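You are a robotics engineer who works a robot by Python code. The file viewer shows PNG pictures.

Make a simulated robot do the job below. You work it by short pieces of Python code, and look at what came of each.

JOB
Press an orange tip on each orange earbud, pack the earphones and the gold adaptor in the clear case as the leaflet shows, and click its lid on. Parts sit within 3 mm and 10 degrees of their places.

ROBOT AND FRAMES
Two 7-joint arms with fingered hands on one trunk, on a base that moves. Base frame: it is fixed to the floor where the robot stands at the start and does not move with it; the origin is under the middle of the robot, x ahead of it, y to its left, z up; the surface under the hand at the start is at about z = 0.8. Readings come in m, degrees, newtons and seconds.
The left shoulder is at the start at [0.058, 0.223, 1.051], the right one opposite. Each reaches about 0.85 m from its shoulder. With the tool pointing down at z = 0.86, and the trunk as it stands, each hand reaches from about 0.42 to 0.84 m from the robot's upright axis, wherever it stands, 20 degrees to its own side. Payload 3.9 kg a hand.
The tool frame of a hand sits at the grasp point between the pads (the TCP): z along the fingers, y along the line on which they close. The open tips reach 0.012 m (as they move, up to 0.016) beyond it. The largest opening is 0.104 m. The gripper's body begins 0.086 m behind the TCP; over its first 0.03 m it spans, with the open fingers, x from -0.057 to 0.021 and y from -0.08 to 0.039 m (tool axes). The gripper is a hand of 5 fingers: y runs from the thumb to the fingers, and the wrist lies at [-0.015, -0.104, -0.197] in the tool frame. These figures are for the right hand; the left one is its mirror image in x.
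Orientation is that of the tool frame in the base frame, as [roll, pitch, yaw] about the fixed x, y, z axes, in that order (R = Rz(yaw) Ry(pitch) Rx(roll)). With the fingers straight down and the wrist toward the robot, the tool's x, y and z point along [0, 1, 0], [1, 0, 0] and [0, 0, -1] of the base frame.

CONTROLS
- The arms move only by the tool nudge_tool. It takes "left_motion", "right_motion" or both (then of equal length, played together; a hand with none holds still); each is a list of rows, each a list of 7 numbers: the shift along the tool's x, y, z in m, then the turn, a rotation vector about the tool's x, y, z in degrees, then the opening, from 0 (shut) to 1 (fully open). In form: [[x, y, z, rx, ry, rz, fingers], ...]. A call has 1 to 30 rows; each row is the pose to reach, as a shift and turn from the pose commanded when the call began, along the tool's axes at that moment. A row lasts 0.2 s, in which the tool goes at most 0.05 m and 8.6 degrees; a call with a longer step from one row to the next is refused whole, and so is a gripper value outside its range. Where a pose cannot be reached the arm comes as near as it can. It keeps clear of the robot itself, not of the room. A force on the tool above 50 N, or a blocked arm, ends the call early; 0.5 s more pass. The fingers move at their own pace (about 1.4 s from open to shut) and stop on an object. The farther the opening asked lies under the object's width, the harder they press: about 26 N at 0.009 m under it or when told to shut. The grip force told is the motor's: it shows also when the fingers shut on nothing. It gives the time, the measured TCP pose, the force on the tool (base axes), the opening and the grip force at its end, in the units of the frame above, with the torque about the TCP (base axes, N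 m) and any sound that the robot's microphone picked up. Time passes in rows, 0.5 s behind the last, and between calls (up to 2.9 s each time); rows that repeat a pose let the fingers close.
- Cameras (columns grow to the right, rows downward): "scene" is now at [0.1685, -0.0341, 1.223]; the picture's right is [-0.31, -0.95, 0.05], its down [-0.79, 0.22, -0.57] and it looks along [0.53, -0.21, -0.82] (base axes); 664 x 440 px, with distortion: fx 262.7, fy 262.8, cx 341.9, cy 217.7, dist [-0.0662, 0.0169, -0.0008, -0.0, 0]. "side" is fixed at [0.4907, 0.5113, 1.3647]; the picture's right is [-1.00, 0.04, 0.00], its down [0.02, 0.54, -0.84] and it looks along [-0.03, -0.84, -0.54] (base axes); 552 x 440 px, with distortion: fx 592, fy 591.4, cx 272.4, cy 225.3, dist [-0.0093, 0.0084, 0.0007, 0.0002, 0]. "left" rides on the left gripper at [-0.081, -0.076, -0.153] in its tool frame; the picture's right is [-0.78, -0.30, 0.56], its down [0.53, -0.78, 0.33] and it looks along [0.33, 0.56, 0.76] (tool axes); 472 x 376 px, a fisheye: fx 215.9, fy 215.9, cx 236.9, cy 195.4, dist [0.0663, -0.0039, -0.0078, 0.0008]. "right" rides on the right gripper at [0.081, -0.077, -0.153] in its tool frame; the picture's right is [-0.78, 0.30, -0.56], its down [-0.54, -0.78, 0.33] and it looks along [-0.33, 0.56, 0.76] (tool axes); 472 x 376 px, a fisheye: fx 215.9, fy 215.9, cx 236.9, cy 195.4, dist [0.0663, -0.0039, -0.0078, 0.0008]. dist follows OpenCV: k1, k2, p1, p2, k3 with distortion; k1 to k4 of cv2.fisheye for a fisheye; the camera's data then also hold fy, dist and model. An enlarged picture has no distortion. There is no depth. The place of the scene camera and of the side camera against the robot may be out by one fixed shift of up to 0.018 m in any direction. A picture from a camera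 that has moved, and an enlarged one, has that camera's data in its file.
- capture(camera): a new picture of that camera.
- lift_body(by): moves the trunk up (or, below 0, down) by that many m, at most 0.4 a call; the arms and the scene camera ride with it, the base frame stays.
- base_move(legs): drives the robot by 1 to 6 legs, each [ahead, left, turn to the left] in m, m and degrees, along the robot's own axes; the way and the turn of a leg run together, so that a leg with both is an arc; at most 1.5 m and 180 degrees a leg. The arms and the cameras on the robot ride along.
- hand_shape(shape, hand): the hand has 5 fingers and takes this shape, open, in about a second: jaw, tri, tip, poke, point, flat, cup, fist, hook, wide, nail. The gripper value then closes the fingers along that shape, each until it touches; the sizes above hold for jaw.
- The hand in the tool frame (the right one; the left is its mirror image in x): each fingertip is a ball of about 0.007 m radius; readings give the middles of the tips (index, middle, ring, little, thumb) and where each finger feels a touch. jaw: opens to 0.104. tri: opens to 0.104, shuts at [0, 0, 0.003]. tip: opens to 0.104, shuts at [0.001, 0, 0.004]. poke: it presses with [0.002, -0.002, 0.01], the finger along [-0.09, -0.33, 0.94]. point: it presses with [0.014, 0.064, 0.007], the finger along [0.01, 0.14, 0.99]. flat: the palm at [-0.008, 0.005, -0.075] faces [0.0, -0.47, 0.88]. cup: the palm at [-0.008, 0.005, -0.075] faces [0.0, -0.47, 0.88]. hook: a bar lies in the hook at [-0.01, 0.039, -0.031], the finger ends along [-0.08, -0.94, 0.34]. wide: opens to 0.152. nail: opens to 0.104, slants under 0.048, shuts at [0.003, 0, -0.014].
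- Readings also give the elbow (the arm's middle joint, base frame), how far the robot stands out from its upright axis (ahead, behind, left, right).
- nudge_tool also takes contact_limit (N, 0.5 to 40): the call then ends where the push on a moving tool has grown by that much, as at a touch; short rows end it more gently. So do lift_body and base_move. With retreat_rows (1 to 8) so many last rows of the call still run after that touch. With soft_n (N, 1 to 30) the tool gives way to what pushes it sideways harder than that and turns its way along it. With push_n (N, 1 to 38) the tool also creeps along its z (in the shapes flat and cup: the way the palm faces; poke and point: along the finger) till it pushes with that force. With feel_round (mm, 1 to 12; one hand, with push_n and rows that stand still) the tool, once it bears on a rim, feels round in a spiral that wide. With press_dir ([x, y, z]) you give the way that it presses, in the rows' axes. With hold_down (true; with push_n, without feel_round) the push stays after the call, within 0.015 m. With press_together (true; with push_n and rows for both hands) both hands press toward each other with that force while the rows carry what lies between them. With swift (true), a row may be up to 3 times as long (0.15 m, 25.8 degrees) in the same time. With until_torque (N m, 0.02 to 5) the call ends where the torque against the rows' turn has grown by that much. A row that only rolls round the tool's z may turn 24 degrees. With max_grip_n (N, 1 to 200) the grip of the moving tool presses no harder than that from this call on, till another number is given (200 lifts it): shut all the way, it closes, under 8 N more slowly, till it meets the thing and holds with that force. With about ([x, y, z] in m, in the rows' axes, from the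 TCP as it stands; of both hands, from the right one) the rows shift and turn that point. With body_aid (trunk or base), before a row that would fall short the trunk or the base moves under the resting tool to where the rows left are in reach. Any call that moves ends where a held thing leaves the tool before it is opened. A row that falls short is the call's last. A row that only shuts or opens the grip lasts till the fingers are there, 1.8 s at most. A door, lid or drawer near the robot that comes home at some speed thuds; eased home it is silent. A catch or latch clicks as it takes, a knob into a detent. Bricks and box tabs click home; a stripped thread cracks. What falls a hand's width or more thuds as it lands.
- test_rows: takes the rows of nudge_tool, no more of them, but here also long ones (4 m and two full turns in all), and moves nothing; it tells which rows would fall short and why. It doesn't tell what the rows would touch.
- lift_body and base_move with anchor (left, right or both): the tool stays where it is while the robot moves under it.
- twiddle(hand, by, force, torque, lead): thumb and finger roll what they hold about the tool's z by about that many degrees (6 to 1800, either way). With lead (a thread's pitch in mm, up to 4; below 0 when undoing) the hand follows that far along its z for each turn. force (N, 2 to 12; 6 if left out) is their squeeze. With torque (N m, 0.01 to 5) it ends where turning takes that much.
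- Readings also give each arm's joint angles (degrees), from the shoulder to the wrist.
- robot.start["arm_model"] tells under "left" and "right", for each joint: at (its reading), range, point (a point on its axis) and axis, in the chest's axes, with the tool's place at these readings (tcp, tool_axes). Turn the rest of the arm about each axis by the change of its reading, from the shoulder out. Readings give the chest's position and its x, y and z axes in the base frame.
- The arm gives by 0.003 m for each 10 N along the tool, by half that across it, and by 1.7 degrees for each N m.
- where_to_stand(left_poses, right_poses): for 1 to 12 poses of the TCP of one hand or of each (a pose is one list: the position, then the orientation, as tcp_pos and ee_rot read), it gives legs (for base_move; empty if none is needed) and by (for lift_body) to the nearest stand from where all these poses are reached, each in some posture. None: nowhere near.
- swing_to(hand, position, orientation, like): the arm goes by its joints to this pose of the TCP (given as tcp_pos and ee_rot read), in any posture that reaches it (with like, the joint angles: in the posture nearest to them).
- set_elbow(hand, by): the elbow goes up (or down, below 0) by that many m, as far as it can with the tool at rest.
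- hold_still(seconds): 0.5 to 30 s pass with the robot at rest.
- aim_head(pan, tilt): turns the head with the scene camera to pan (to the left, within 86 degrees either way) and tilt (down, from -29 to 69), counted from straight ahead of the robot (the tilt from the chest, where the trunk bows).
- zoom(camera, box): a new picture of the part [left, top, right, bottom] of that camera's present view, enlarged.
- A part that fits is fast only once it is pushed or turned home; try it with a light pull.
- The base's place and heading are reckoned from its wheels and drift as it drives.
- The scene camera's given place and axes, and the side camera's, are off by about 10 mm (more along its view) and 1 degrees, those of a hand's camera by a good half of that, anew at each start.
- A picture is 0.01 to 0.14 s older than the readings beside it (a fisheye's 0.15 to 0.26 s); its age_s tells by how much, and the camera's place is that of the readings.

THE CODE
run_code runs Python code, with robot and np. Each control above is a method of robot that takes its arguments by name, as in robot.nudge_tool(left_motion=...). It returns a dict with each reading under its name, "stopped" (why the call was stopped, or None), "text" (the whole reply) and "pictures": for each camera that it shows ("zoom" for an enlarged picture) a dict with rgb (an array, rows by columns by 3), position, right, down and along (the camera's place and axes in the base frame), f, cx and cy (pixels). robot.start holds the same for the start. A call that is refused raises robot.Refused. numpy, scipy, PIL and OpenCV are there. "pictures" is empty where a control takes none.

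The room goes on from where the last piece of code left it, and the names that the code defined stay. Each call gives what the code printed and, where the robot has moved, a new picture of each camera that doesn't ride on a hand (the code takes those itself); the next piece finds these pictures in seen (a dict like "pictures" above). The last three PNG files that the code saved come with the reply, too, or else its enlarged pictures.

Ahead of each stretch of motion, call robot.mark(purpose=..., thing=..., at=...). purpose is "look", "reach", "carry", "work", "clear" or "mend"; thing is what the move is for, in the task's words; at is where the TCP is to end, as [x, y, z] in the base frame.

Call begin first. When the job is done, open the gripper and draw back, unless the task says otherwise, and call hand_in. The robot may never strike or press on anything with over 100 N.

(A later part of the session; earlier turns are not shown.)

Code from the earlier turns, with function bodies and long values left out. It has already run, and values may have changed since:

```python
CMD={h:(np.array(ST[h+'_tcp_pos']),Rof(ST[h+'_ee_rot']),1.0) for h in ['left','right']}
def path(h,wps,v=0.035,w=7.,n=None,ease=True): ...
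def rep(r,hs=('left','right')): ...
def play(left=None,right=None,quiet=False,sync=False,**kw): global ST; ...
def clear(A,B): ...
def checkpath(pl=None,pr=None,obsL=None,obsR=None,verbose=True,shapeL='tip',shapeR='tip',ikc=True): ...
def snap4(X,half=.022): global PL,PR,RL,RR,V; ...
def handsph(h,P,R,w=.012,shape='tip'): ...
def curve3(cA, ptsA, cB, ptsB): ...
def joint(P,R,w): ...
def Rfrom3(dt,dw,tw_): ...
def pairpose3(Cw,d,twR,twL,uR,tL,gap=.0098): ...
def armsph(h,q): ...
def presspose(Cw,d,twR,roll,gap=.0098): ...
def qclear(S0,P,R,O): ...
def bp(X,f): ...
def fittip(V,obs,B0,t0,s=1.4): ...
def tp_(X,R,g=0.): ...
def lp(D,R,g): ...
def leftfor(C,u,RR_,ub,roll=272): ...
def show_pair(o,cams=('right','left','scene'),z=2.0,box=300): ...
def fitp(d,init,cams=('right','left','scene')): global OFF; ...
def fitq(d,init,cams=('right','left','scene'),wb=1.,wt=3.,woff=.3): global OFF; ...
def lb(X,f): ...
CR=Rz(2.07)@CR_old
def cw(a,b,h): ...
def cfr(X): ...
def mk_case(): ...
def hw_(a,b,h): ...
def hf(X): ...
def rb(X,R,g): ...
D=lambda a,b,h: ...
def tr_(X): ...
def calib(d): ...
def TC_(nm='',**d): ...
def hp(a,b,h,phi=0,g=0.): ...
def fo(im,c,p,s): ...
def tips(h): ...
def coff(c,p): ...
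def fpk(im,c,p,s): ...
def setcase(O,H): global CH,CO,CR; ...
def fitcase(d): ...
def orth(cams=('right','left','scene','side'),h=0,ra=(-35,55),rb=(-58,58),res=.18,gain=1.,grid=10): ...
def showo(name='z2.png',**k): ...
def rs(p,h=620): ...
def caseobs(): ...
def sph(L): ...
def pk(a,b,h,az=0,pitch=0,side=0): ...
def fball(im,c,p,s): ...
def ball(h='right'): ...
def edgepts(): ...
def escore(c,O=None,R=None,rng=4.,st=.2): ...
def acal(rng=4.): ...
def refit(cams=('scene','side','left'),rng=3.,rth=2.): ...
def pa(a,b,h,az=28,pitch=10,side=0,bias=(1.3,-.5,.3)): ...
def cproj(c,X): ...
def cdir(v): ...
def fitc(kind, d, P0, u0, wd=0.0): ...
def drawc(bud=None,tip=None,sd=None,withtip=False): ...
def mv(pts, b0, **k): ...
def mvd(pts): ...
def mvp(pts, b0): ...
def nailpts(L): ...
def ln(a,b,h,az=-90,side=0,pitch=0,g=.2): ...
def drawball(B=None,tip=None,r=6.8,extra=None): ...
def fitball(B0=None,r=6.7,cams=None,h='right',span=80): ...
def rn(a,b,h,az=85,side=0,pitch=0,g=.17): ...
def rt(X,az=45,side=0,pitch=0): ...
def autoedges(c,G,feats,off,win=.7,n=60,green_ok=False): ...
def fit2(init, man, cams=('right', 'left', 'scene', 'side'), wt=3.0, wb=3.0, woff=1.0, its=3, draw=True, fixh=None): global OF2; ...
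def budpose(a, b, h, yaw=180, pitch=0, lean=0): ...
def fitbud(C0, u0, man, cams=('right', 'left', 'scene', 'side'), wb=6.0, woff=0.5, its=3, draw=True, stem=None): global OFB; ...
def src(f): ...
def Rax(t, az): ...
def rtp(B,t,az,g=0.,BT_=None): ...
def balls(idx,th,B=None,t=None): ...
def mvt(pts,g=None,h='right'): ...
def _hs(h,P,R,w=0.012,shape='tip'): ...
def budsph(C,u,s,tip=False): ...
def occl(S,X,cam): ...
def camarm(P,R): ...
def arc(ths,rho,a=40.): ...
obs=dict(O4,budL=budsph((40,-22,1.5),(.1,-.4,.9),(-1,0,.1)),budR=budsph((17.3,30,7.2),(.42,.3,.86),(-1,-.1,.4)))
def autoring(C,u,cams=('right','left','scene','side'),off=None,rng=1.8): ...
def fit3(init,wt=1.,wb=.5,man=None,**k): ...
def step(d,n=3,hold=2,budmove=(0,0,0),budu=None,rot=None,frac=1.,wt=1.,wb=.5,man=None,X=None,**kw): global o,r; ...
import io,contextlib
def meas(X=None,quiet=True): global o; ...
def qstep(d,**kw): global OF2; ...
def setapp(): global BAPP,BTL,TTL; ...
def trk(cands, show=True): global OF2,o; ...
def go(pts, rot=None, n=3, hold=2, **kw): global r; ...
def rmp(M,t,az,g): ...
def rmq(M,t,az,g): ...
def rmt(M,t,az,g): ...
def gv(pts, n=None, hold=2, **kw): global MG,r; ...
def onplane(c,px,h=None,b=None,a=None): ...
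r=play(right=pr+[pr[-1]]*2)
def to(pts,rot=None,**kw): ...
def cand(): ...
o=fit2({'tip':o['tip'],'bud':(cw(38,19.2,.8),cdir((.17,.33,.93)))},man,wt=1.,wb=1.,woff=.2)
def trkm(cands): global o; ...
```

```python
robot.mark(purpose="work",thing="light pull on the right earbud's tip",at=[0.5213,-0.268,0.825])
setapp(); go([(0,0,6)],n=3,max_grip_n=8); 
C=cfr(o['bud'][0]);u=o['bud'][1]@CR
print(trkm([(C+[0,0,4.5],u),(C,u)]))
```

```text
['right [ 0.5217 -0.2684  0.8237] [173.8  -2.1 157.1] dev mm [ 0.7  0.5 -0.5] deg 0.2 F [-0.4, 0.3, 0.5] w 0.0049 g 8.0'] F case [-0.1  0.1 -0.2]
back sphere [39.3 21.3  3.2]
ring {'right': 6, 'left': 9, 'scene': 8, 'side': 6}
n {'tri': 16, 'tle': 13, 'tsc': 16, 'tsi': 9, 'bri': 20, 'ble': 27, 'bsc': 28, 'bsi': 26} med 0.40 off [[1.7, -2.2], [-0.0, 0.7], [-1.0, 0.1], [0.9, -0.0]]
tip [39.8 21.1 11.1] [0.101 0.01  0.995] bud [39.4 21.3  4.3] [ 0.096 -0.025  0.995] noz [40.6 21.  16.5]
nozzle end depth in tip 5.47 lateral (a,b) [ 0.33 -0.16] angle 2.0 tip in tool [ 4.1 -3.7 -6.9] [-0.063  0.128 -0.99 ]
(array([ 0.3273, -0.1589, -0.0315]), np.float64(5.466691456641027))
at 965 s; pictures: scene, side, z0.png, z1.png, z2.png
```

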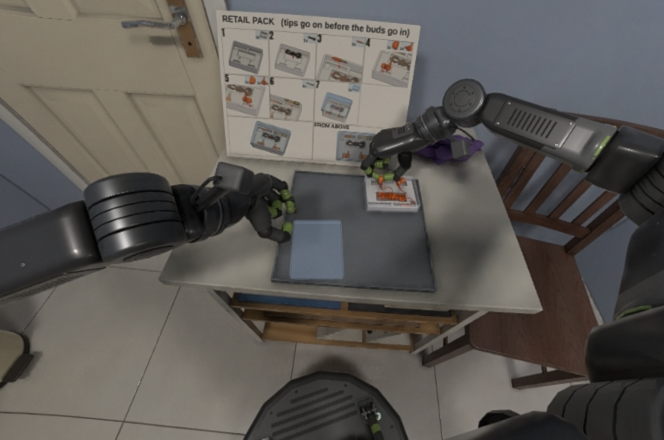

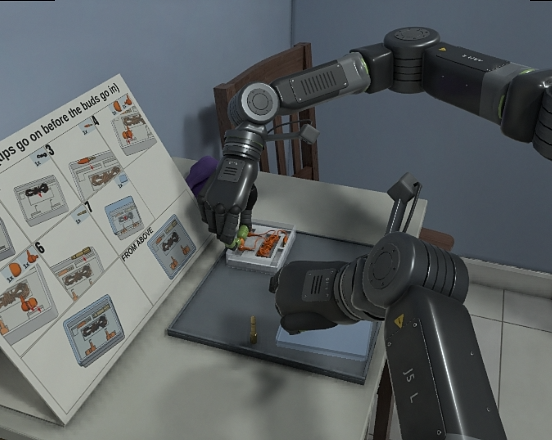

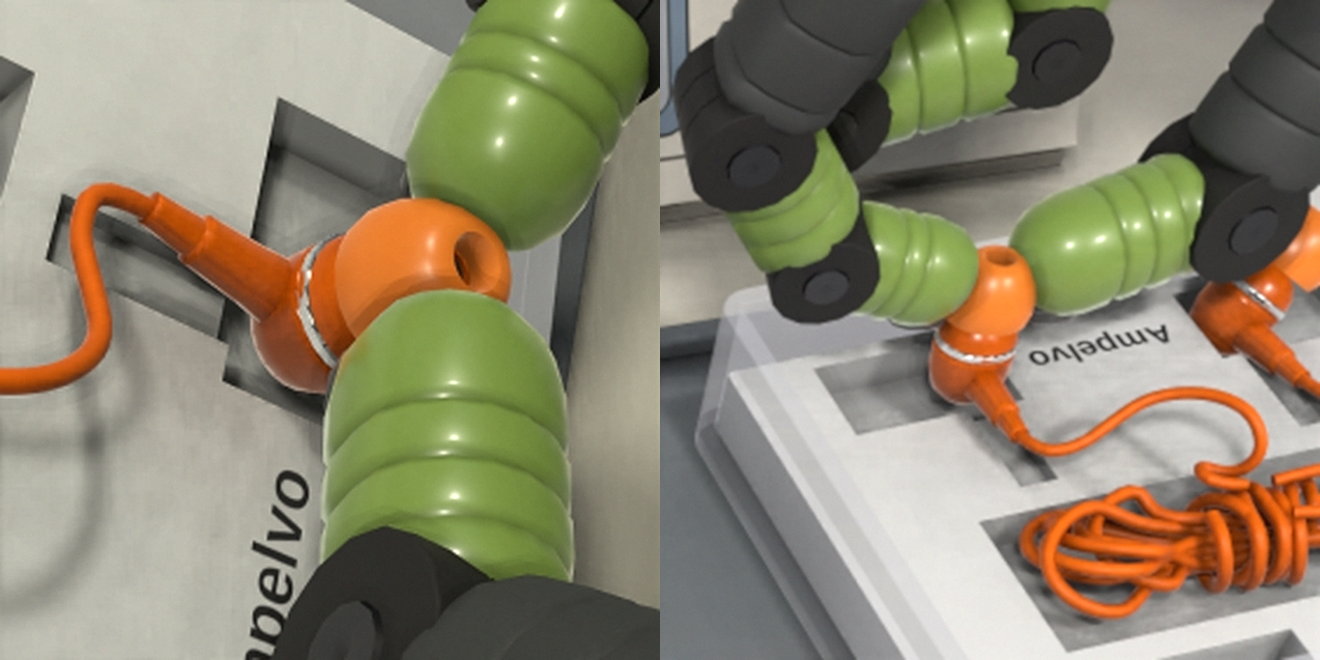

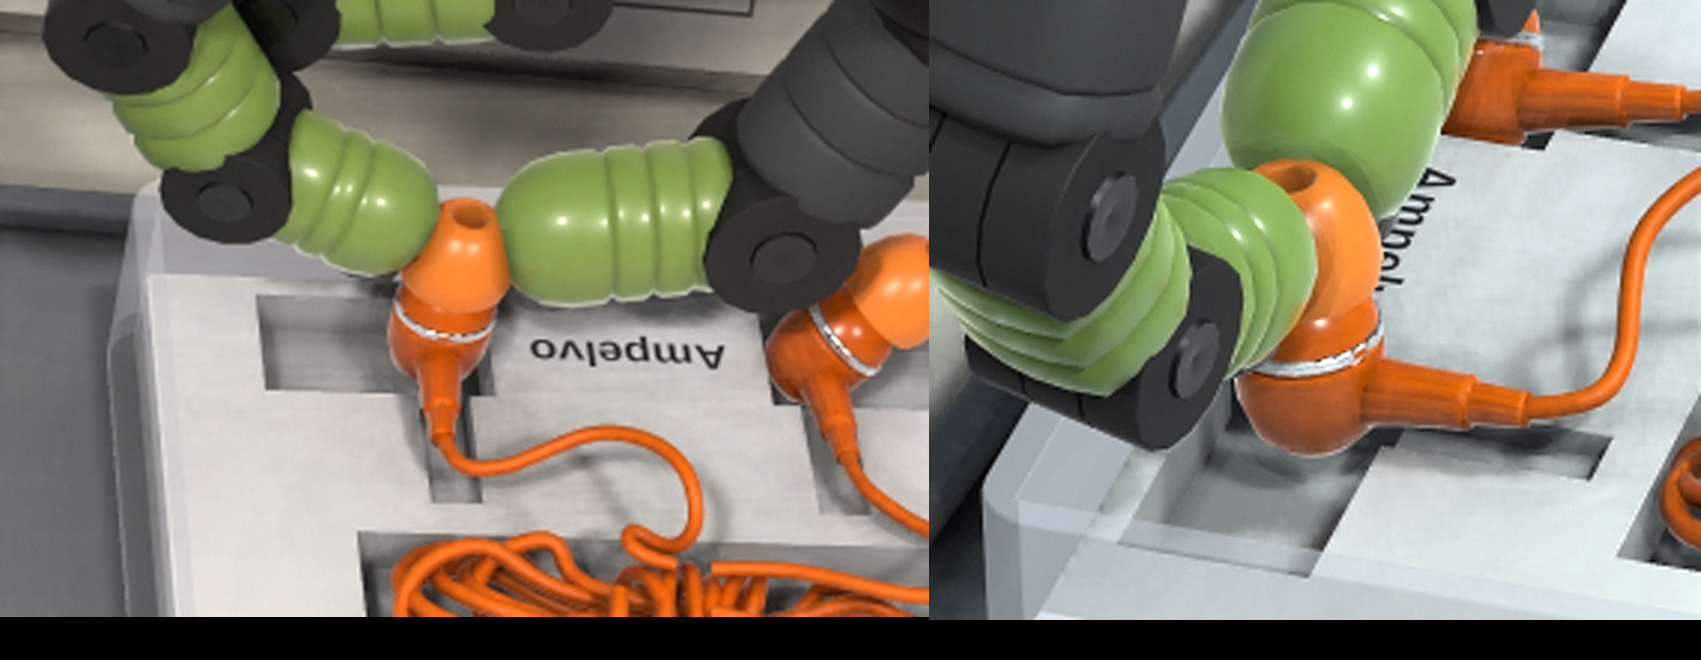

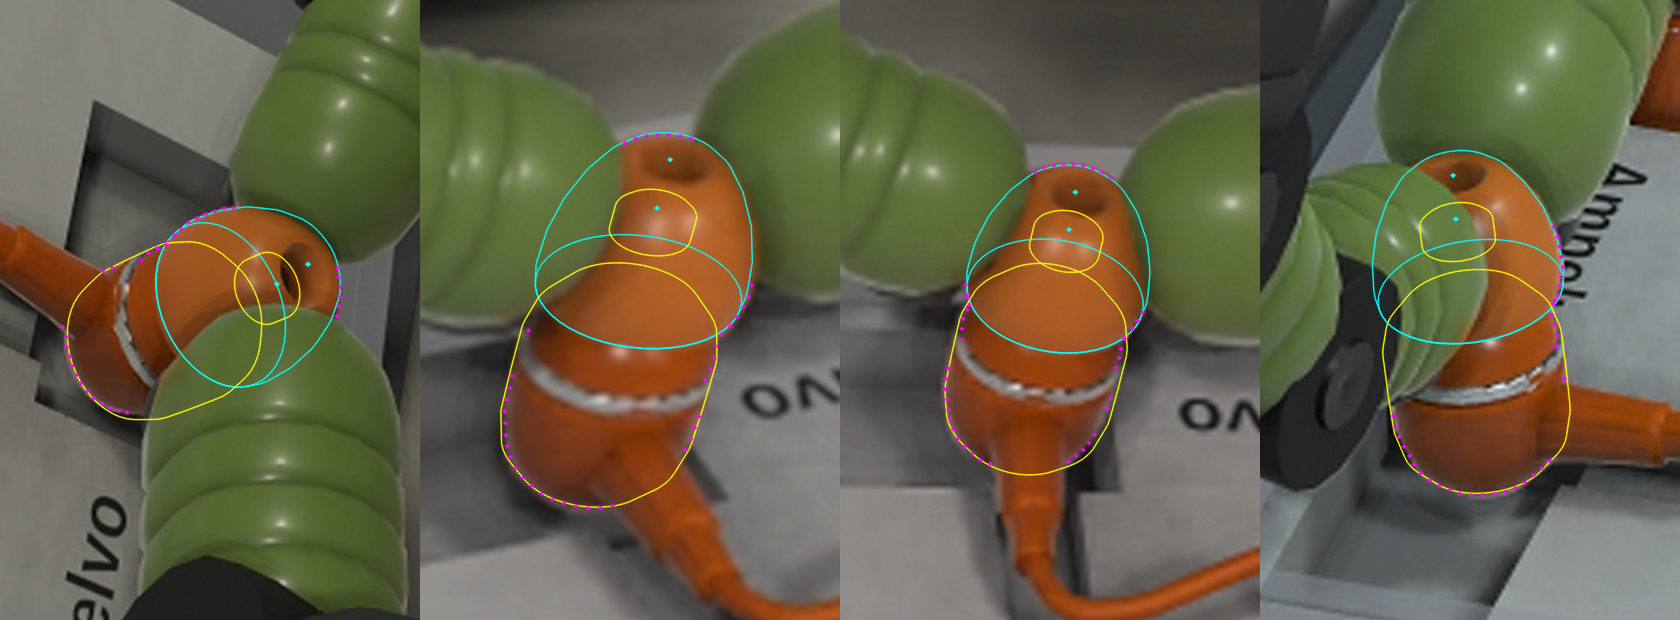

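```python
oR=dict(o)
with contextlib.redirect_stdout(io.StringIO()): snap4(cw(40,-24,5),.025)
CL,uL=fitbud((40,-21.5,0),(0,-.65,.76),{},cams=('left','scene','side'),woff=.08)
obsn={'case':obs['case'],'budL':budsph(cfr(CL),uL@CR,(-1,0,0),True)}
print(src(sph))
print(obs['case'][:3])
P,R,g=CMD['right']
for w in (.012,.014,.018,.022):
    S=handsph('right',P+CR@np.array([0,0,-3.7e-3]),R,w,'nail');print(w,{k:clear(S,v) for k,v in obsn.items()})
```

```text
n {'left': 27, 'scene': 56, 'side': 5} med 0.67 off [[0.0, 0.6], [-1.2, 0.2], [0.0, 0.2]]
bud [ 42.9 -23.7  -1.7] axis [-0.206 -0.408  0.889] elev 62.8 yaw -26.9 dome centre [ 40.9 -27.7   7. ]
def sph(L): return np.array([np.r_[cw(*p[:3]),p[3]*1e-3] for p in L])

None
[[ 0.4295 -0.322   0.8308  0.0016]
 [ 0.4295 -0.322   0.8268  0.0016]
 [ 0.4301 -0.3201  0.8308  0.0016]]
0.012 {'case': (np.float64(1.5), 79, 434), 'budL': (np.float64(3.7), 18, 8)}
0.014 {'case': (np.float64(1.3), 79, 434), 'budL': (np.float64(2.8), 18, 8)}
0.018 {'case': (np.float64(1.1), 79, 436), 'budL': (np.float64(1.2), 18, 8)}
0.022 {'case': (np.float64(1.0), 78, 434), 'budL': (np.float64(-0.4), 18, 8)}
at 965 s; pictures: z0.png, z1.png, z2.png
```

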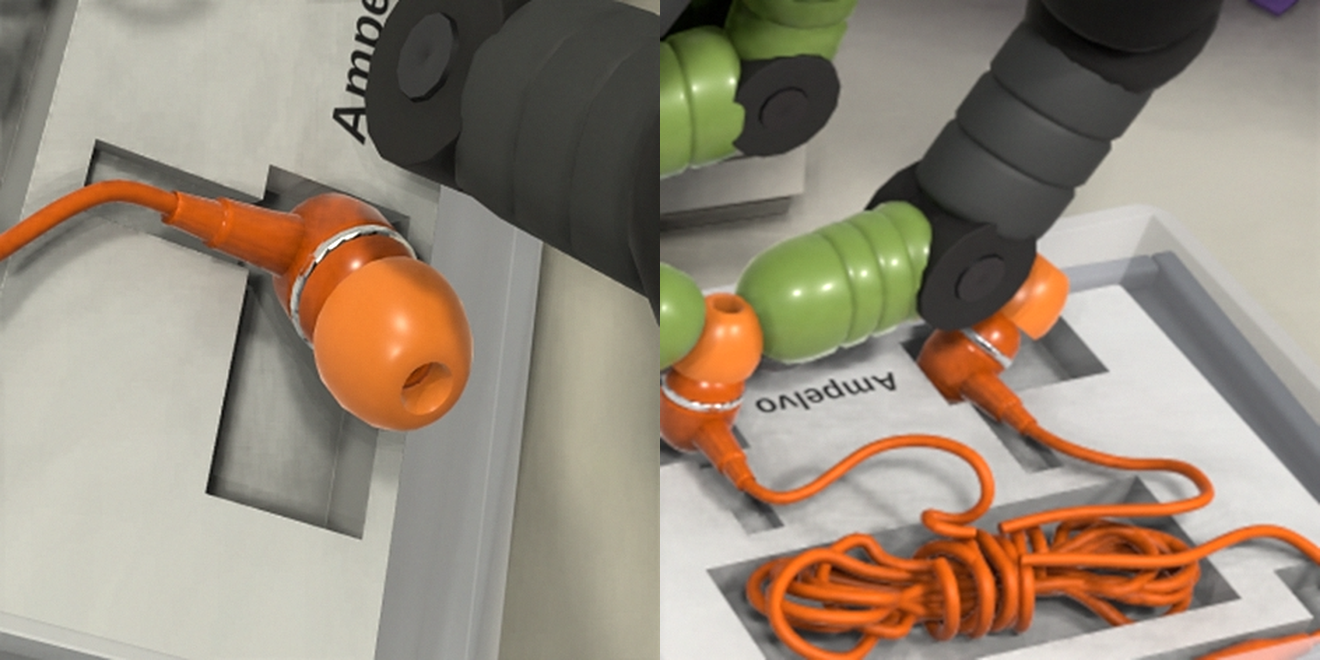

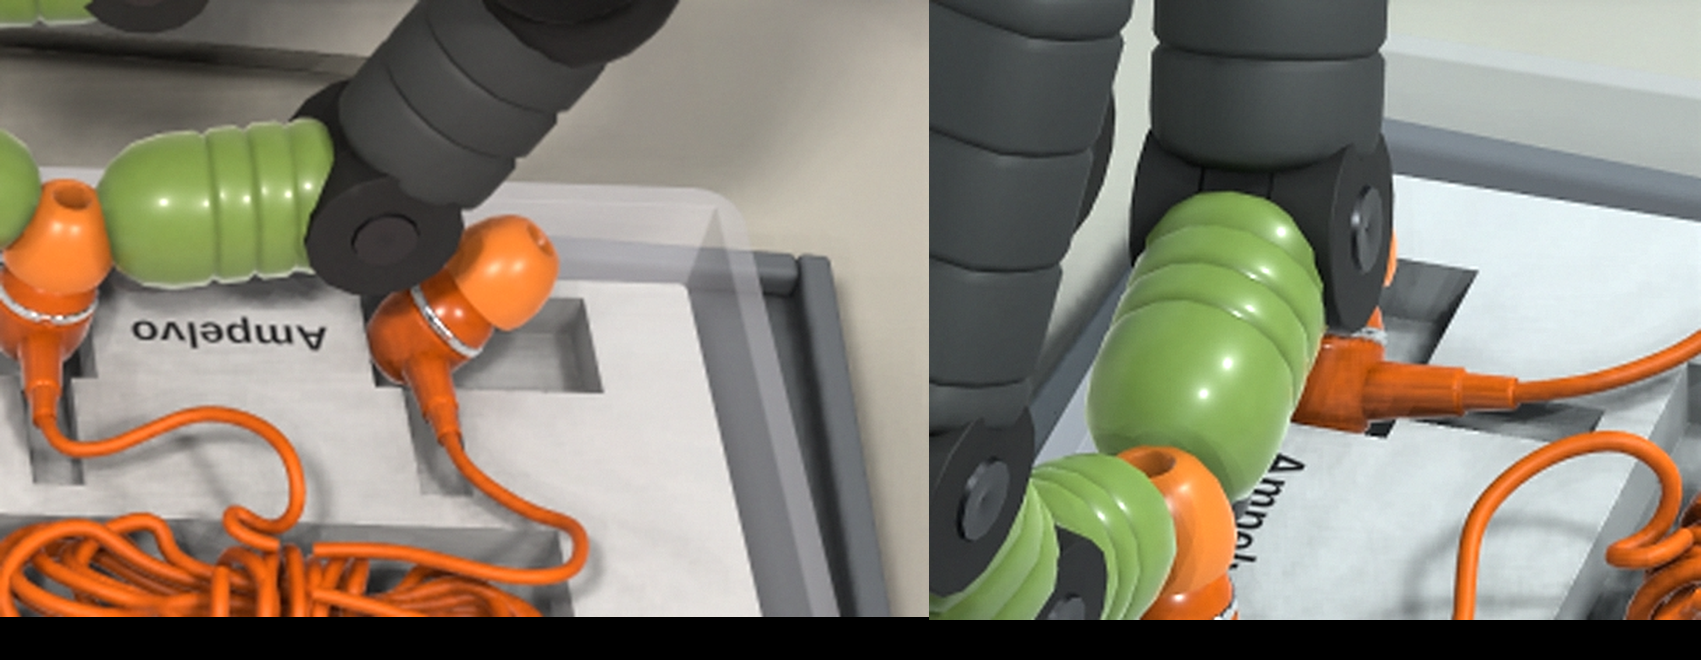

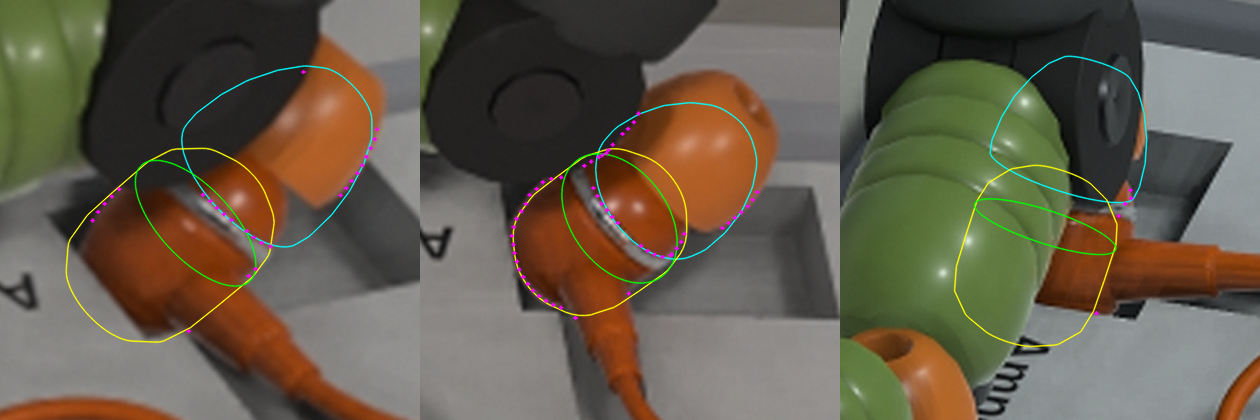

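```python
CL,uL=fitbud((40.3,-21.7,1.),(0,-.58,.81),{},woff=.08)
CL,uL=fitbud(cfr(CL),uL@CR,{},woff=.08)
obsn={'case':obs['case'],'budL':budsph(cfr(CL),uL@CR,(-1,0,0),True)}
P,R,g=CMD['right']
for w in (.012,.014,.018,.022):
    S=handsph('right',P+CR@np.array([0,0,-3.7e-3]),R,w,'nail');print(w,{k:clear(S,v) for k,v in obsn.items()})
```

```text
n {'right': 68, 'left': 53, 'scene': 75, 'side': 7} med 0.60 off [[2.2, -2.4], [-0.0, 0.6], [-1.2, 0.2], [0.0, 0.2]]
bud [ 41.1 -23.    0.8] axis [ 0.11  -0.617  0.78 ] elev 51.2 yaw 10.1 dome centre [ 42.2 -28.9   8.4]
n {'right': 68, 'left': 52, 'scene': 76, 'side': 6} med 0.60 off [[2.2, -2.5], [-0.0, 0.6], [-1.2, 0.2], [0.0, 0.2]]
bud [ 41.2 -23.    0.7] axis [ 0.108 -0.617  0.779] elev 51.2 yaw 9.9 dome centre [ 42.2 -29.    8.3]
0.012 {'case': (np.float64(1.5), 79, 434), 'budL': (np.float64(4.3), 18, 8)}
0.014 {'case': (np.float64(1.3), 79, 434), 'budL': (np.float64(3.4), 18, 8)}
0.018 {'case': (np.float64(1.1), 79, 436), 'budL': (np.float64(1.7), 18, 8)}
0.022 {'case': (np.float64(1.0), 78, 434), 'budL': (np.float64(-0.0), 18, 8)}
at 965 s; pictures: z2.png
```

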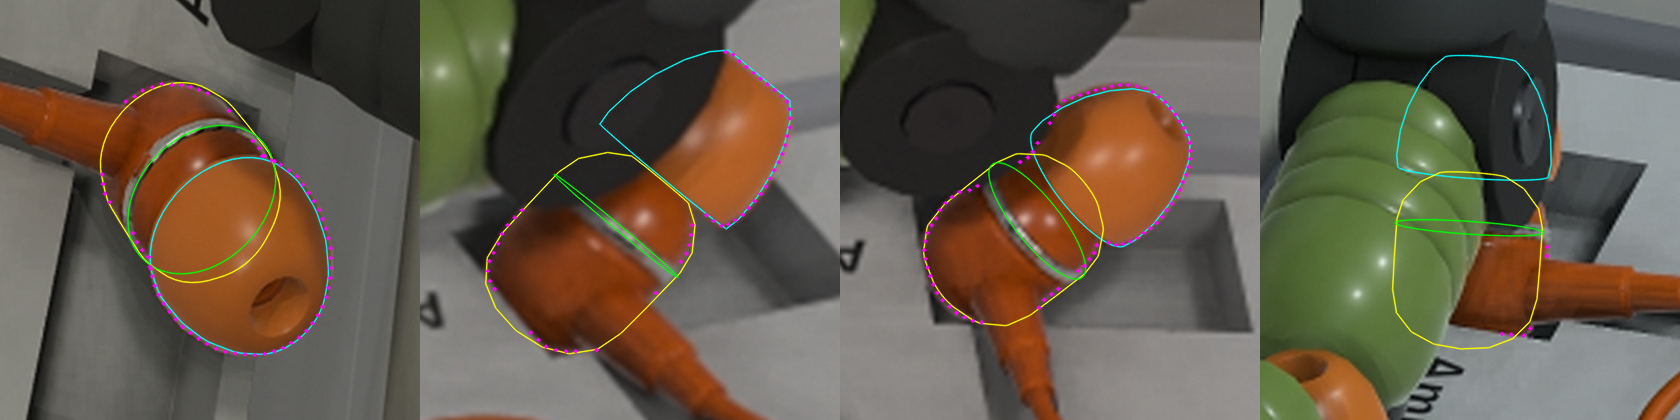

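```python
o=oR
robot.mark(purpose="carry",thing="right earbud back into its pocket",at=[0.5217,-0.2684,0.820])
P,R,g=CMD['right']
P1=P+CR@np.array([0.3,0,-3.6e-0])*1e-3
pl=path('right',[(P1,R,0.)],n=2,ease=False)+[(P1,R,0.)]+[(P1,R,.125)]*3
r=play(right=pl,max_grip_n=8)
with contextlib.redirect_stdout(io.StringIO()): snap4(cw(39,21,4),.022)
CRb,uRb=fitbud((39.6,21.2,.6),(.08,0,1),{},woff=.08)
```

```text
right [ 0.5223 -0.2701  0.8214] [173.8  -2.2 157. ] dev mm [ 1.  -1.1  0.8] deg 0.3 F [0.0, -0.2, 0.8] w 0.0128 g 0.0
    q [ 98  65 -96  92 124 -53 -53] idx [0.0031, 0.0134, -0.013] th [0.0033, -0.0138, -0.015]
  > left_mean force: [-0.09, -0.08, 0.15]
  > right_mean force: [0.16, -0.04, -0.34]
  > right joints allow a turn about the tool's z of: [200.0, -130.0]
n {'right': 53, 'left': 61, 'scene': 75, 'side': 35} med 0.61 off [[1.7, -2.6], [-0.3, 0.6], [-1.2, -0.3], [0.0, 0.2]]
bud [39.1 21.3  1.1] axis [0.206 0.088 0.975] elev 77.0 yaw 66.9 dome centre [41.1 22.1 10.6]
at 967 s; pictures: scene, side, z0.png, z1.png, z2.png
```

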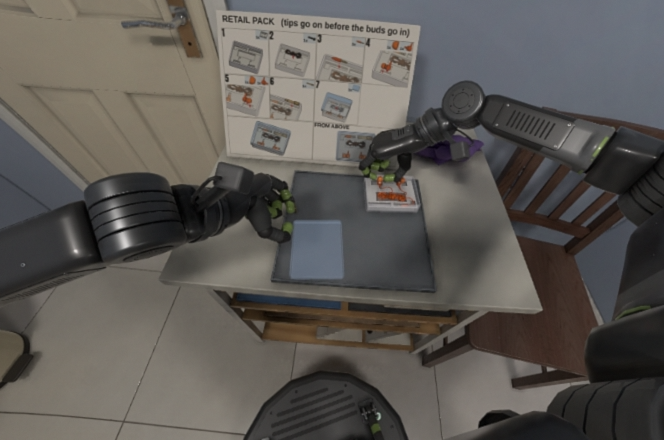

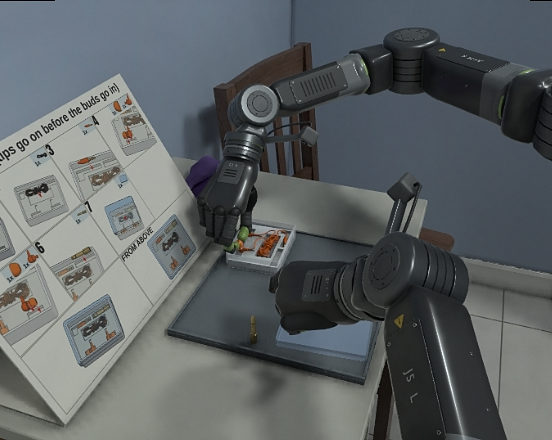

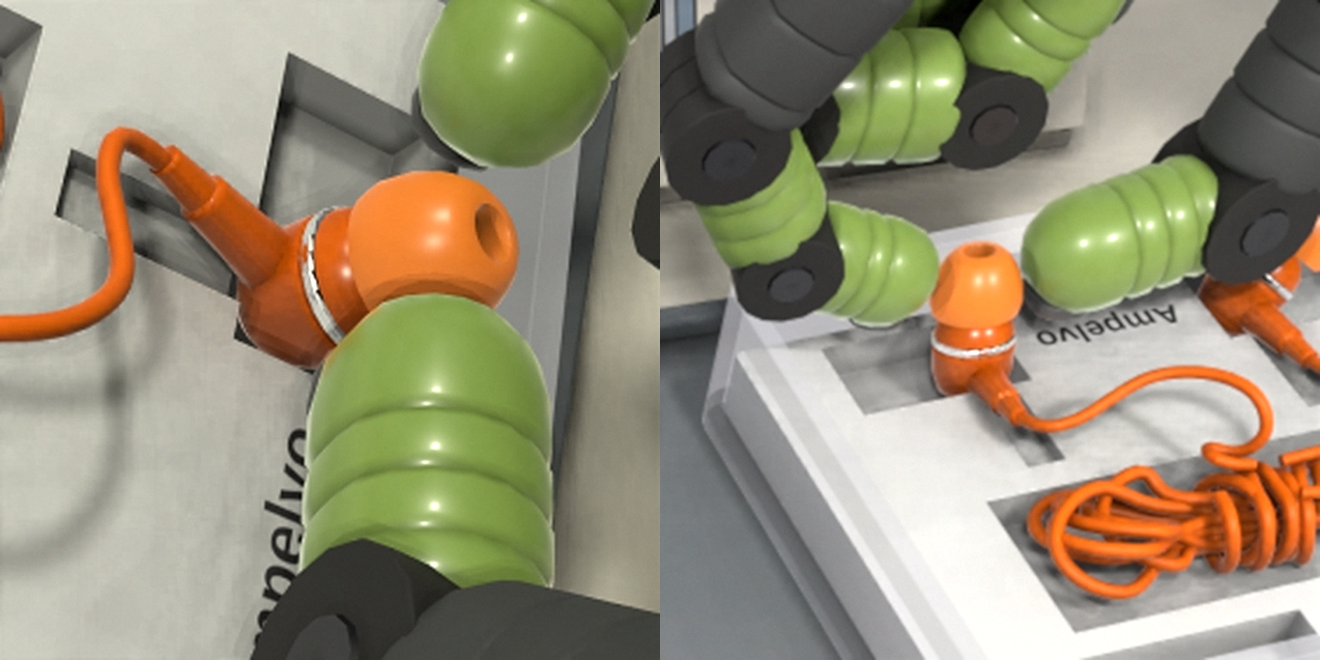

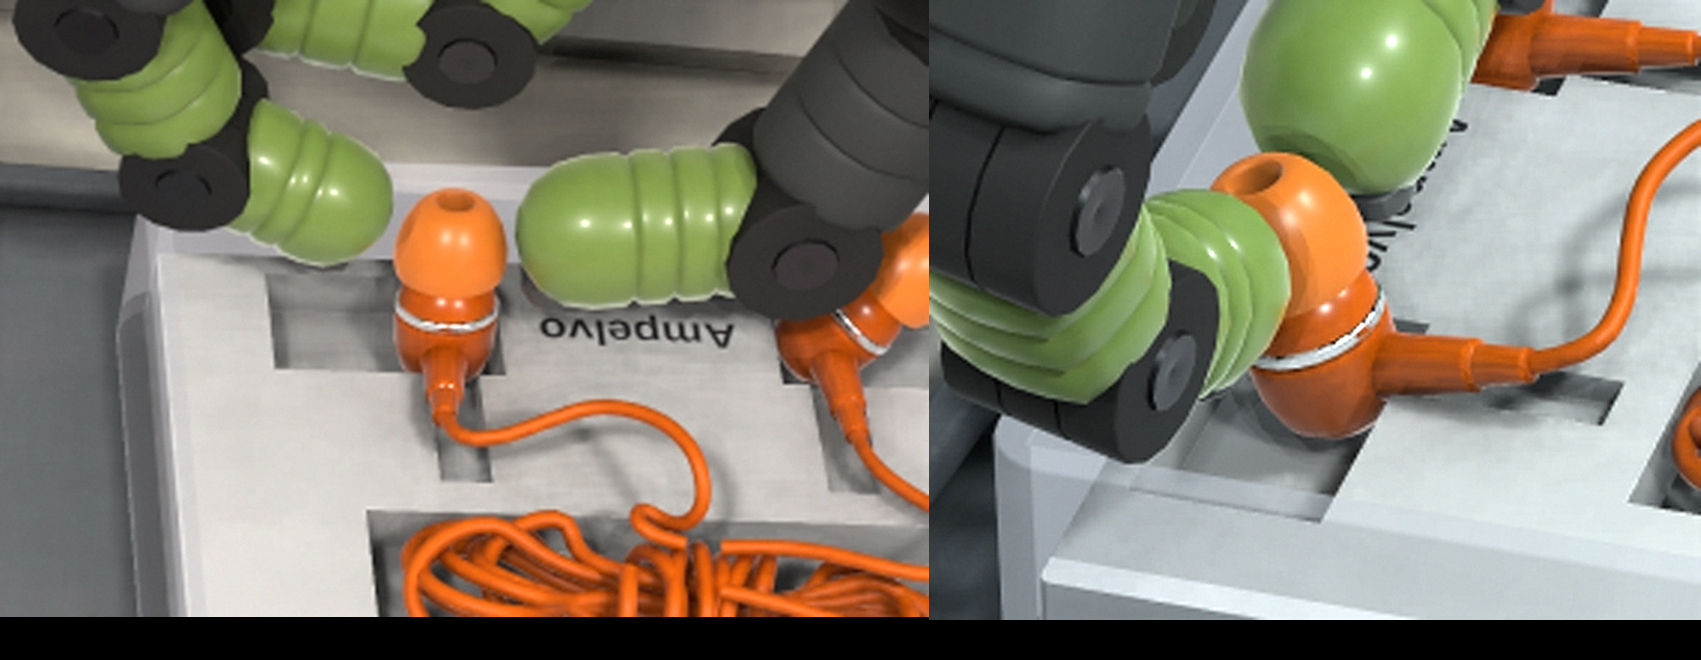

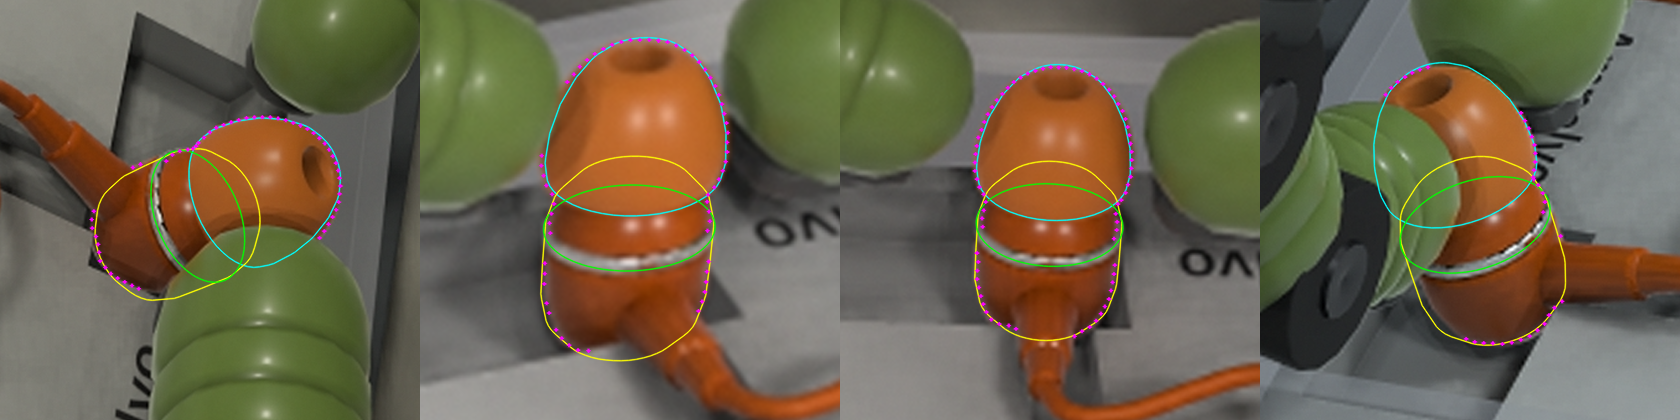

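```python
obs['budL']=budsph(cfr(CL),uL@CR,(-1,0,0),True);obs['budR']=budsph(cfr(CRb),uRb@CR,(-1,0,.2),True)
P,R,g=CMD['right']
top=pk(36,5,66,az=62,pitch=8);top=(top[0],top[1],.125)
pl=path('right',[(P+np.array([0,0,.02]),R,g),top],v=.07)
checkpath(pr=pl,obsR=obs,shapeR='nail')
for w in (.02,.06,.104):
    S=handsph('right',top[0],top[1],w,'tip');print(w,{k:clear(S,v)[0] for k,v in obs.items()},cfr(top[0]))
S=handsph('right',top[0],top[1],0,'poke');print({k:clear(S,v)[0] for k,v in obs.items()})
```

```text
5 rows {'r-case': (25.9, 0), 'r-lid': (128.1, 0), 'r-leaf': (39.5, 0), 'r-adap': (153.7, 0), 'r-budL': (27.1, 0), 'r-budR': (21.4, 0), 'r-low': (47.5, 0), 'r-ikerr': (-0.0, 4), 'r-margin': (36.7, 4), 'r-tab': (162.0, 1), 'hands': (175.0, 0)} {'left': [82, 33, -74, 126, 51, -65, 90], 'right': [76, 73, -59, 107, 97, -57, -15]}
0.02 {'case': np.float64(48.3), 'lid': np.float64(150.1), 'leaf': np.float64(61.0), 'adap': np.float64(193.9), 'budL': np.float64(45.6), 'budR': np.float64(43.7)} [36.9  4.1 68.9]
0.06 {'case': np.float64(45.9), 'lid': np.float64(150.5), 'leaf': np.float64(61.0), 'adap': np.float64(184.0), 'budL': np.float64(43.1), 'budR': np.float64(49.3)} [36.9  4.1 68.9]
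0.104 {'case': np.float64(37.7), 'lid': np.float64(153.7), 'leaf': np.float64(60.7), 'adap': np.float64(174.1), 'budL': np.float64(48.1), 'budR': np.float64(61.4)} [36.9  4.1 68.9]
{'case': np.float64(49.1), 'lid': np.float64(149.5), 'leaf': np.float64(58.0), 'adap': np.float64(199.3), 'budL': np.float64(54.5), 'budR': np.float64(44.6)}
at 967 s; pictures: none, as the robot has not moved
```

```python
def pathfrom(h,start,wps,**k):
    keep=CMD[h];CMD[h]=start
    try: return path(h,wps,**k)
    finally: CMD[h]=keep
robot.mark(purpose="clear",thing="right earbud",at=top[0].round(4).tolist())
P,R,g=CMD['right']
up=[(P+np.array([0,0,z]),R,g) for z in (.005,.013,.023)]
pl=up+pathfrom('right',up[-1],[top],v=.07)
r=play(right=pl+[pl[-1]])
r=robot.hand_shape(shape='poke',hand='right');rep(r);CMD['right']=(CMD['right'][0],CMD['right'][1],1.)
with contextlib.redirect_stdout(io.StringIO()): snap4(cw(15,5,0),.05)
refit()
```

```text
right [ 0.5106 -0.289   0.8887] [171.9  -0.1 134.8] dev mm [ 1.2 -1.5 -0.4] deg 0.2 F [0.1, 0.2, -0.3] w 0.0128 g 0.0
    q [ 112   75 -101  108  106  -47  -17] idx [0.0031, 0.0134, -0.013] th [0.0033, -0.0138, -0.015]
  > right joints allow a turn about the tool's z of: [170.0, -160.0]
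left [ 0.4166 -0.0608  0.884 ] [179.9  34.8  73.9] dev mm [ 1.1  0.2 -1. ] deg 0.2 F [0.1, 0.6, 0.0] w 0.0201 g 0.0
    q [ 82  33 -74 126  51 -65  90] idx [-0.0028, 0.0176, -0.0129] th [-0.0015, -0.0188, -0.0151]
right [ 0.5102 -0.289   0.8889] [171.9   0.  134.9] dev mm [ 0.8 -1.5 -0.2] deg 0.2 F [0.5, 0.8, 0.3] w 0.0 g 0.0
    q [ 112   75 -101  108  106  -47  -17] idx [0.0024, 0.0041, 0.0039] th [0.0101, 0.0013, -0.0389]
case moved [-0.22 -0.06  0.11] score 283 CH -17.2
offsets right [ 1.  -1.8] (85) | left [0.  0.6] (85) | scene [-1.2  0. ] (96) | side [0.  0.4] (94)
at 971 s; pictures: scene, side, z0.png, z1.png
```

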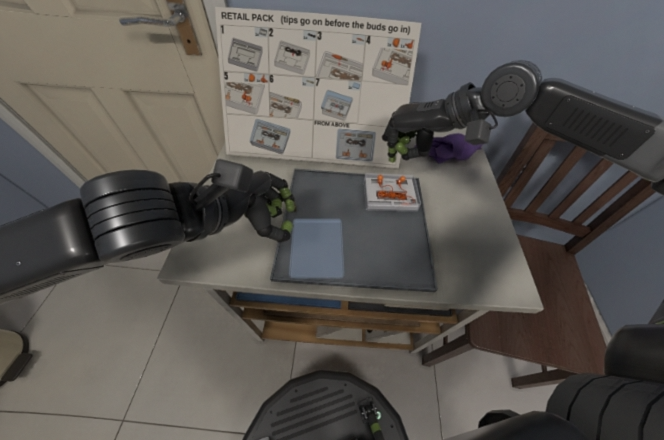

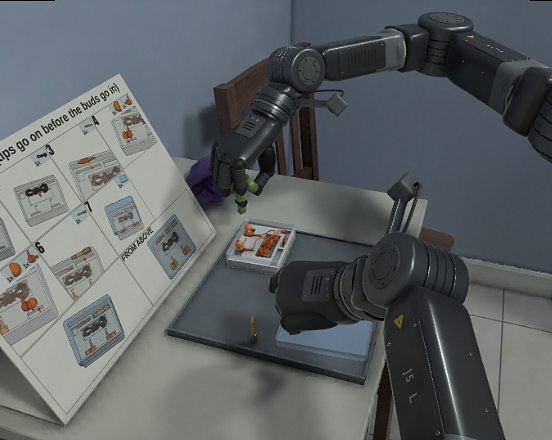

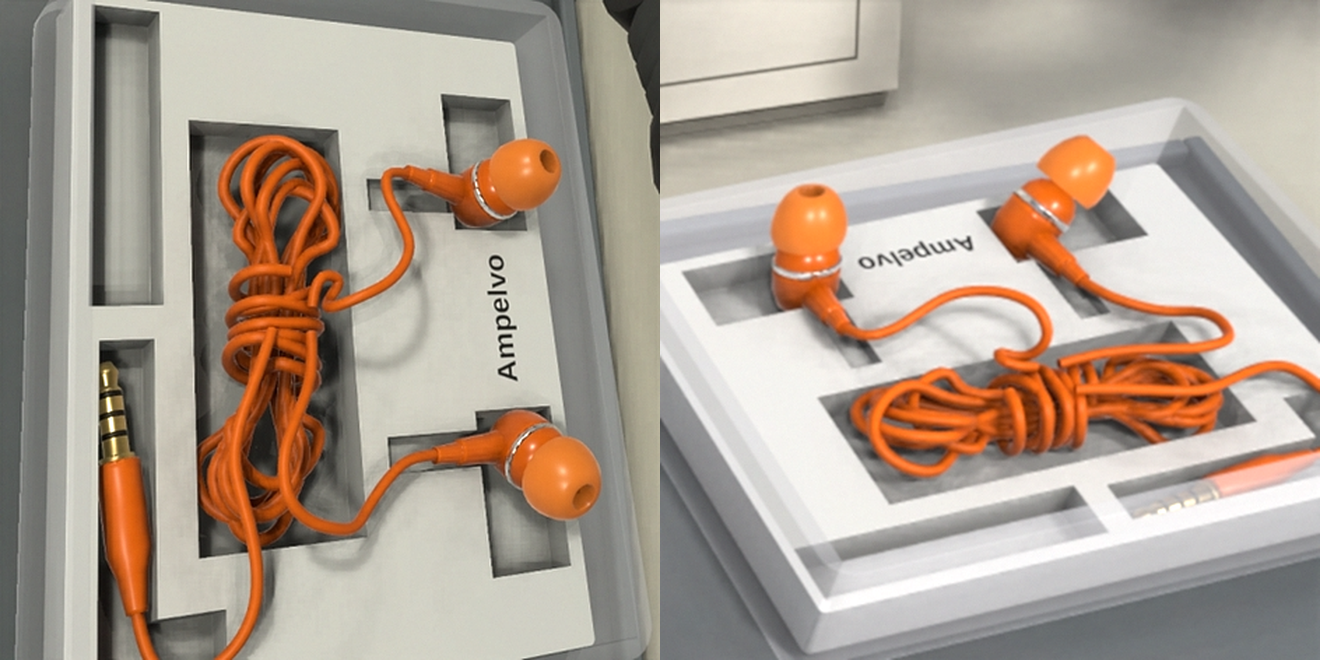

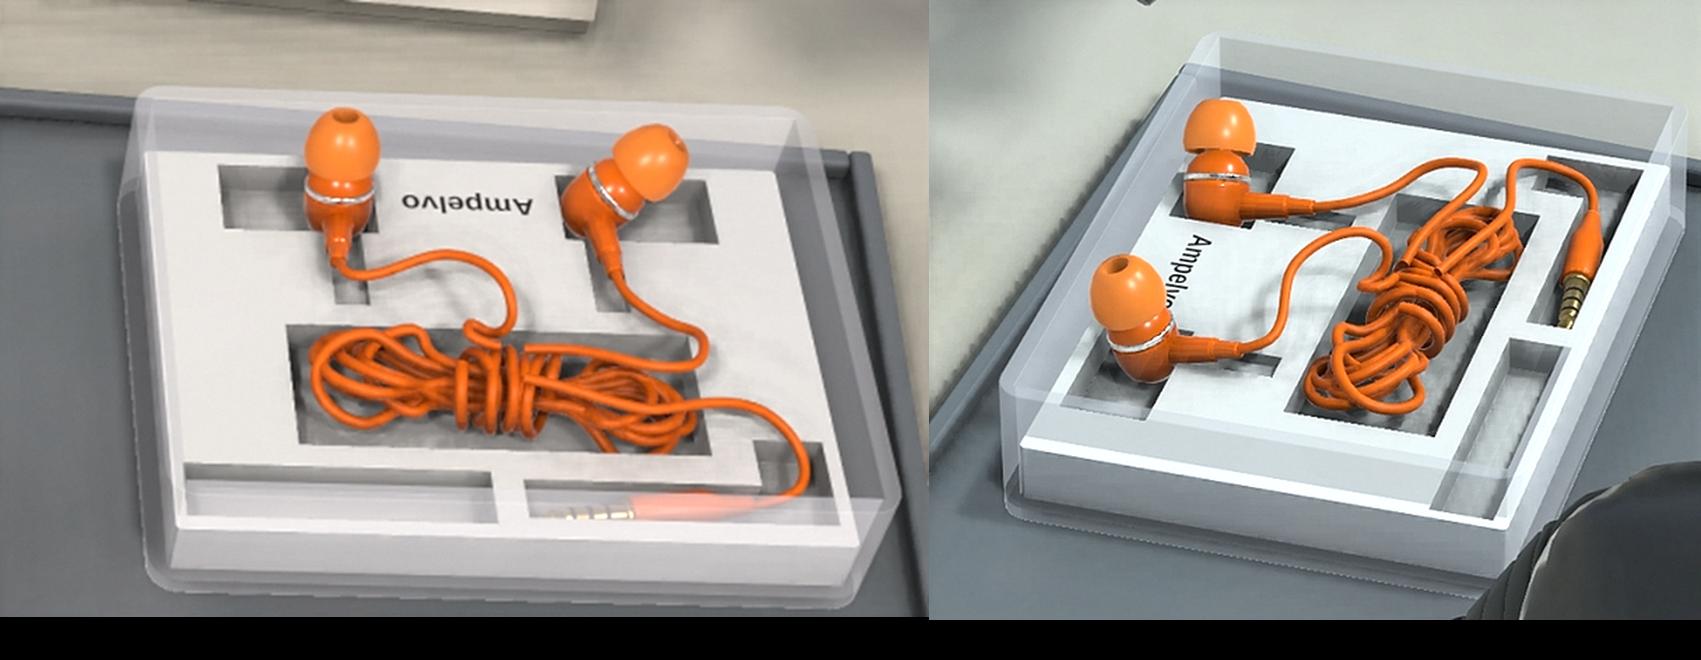

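```python
with contextlib.redirect_stdout(io.StringIO()): snap4(cw(36,-24,4),.022)
CL,uL=fitbud(cfr(CL),uL@CR,{},woff=.08)
obs['budL']=budsph(cfr(CL),uL@CR,(-1,0,0),True)
st=pk(41.8,-18.5,25,az=5,pitch=18)
pl=path('right',[pk(40,-14,42,az=20,pitch=15),st],v=.06)
checkpath(pr=pl,obsR=obs,shapeR='poke')
for p in [(41.6,-20.5,20),(40.9,-27.5,17.6),(40.3,-35.5,13.6)]:
    q=pk(*p,az=5,pitch=18);S=handsph('right',q[0],q[1],0,'poke');print(p,{k:clear(S,v) for k,v in obs.items() if k in('case','leaf','budL','budR')})
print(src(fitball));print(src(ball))
```

```text
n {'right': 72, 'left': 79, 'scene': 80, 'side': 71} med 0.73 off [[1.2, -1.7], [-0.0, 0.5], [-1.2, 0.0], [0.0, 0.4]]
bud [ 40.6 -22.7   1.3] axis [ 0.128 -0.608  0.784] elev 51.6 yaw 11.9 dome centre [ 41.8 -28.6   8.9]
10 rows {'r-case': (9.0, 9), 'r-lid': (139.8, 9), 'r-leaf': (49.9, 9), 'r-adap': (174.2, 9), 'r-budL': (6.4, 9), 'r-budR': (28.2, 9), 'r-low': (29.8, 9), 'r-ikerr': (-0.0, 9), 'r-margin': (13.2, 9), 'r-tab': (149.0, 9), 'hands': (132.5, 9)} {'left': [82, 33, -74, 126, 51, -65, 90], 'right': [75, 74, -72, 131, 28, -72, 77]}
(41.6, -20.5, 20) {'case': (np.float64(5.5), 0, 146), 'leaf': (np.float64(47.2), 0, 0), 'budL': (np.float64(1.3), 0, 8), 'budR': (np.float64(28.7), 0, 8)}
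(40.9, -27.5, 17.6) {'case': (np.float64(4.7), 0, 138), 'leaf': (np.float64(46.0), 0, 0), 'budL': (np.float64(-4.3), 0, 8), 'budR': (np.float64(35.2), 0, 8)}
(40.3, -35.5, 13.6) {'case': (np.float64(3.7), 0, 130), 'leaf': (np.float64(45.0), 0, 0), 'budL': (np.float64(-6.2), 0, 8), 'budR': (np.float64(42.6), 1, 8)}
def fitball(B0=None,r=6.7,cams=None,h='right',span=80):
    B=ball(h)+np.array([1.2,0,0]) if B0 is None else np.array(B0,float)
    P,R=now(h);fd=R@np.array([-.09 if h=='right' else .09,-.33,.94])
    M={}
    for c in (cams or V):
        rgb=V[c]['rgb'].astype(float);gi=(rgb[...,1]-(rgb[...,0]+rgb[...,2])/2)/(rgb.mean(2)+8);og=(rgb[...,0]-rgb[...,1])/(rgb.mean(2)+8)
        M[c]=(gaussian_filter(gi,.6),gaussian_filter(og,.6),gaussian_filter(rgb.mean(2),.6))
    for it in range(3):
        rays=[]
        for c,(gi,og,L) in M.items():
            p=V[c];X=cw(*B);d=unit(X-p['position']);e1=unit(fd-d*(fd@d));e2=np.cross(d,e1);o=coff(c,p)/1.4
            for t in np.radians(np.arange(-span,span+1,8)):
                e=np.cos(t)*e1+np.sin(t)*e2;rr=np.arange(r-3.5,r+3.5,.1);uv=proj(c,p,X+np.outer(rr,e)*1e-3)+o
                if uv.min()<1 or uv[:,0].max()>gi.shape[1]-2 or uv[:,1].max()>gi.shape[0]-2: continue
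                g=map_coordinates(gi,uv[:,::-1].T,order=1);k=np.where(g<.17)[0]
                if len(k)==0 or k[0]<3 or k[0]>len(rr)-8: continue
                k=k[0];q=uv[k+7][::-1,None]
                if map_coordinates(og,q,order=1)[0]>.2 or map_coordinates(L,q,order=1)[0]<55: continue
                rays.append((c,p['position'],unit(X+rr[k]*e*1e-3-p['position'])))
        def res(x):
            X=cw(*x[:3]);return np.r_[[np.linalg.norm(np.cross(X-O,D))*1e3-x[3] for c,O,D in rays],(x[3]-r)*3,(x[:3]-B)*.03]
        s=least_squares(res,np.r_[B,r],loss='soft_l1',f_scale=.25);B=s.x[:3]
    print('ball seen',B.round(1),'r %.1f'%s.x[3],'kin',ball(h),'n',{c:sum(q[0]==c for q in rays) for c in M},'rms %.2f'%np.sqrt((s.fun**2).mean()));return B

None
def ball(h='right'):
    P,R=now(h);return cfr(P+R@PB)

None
at 971 s; pictures: z0.png, z1.png, z2.png
```

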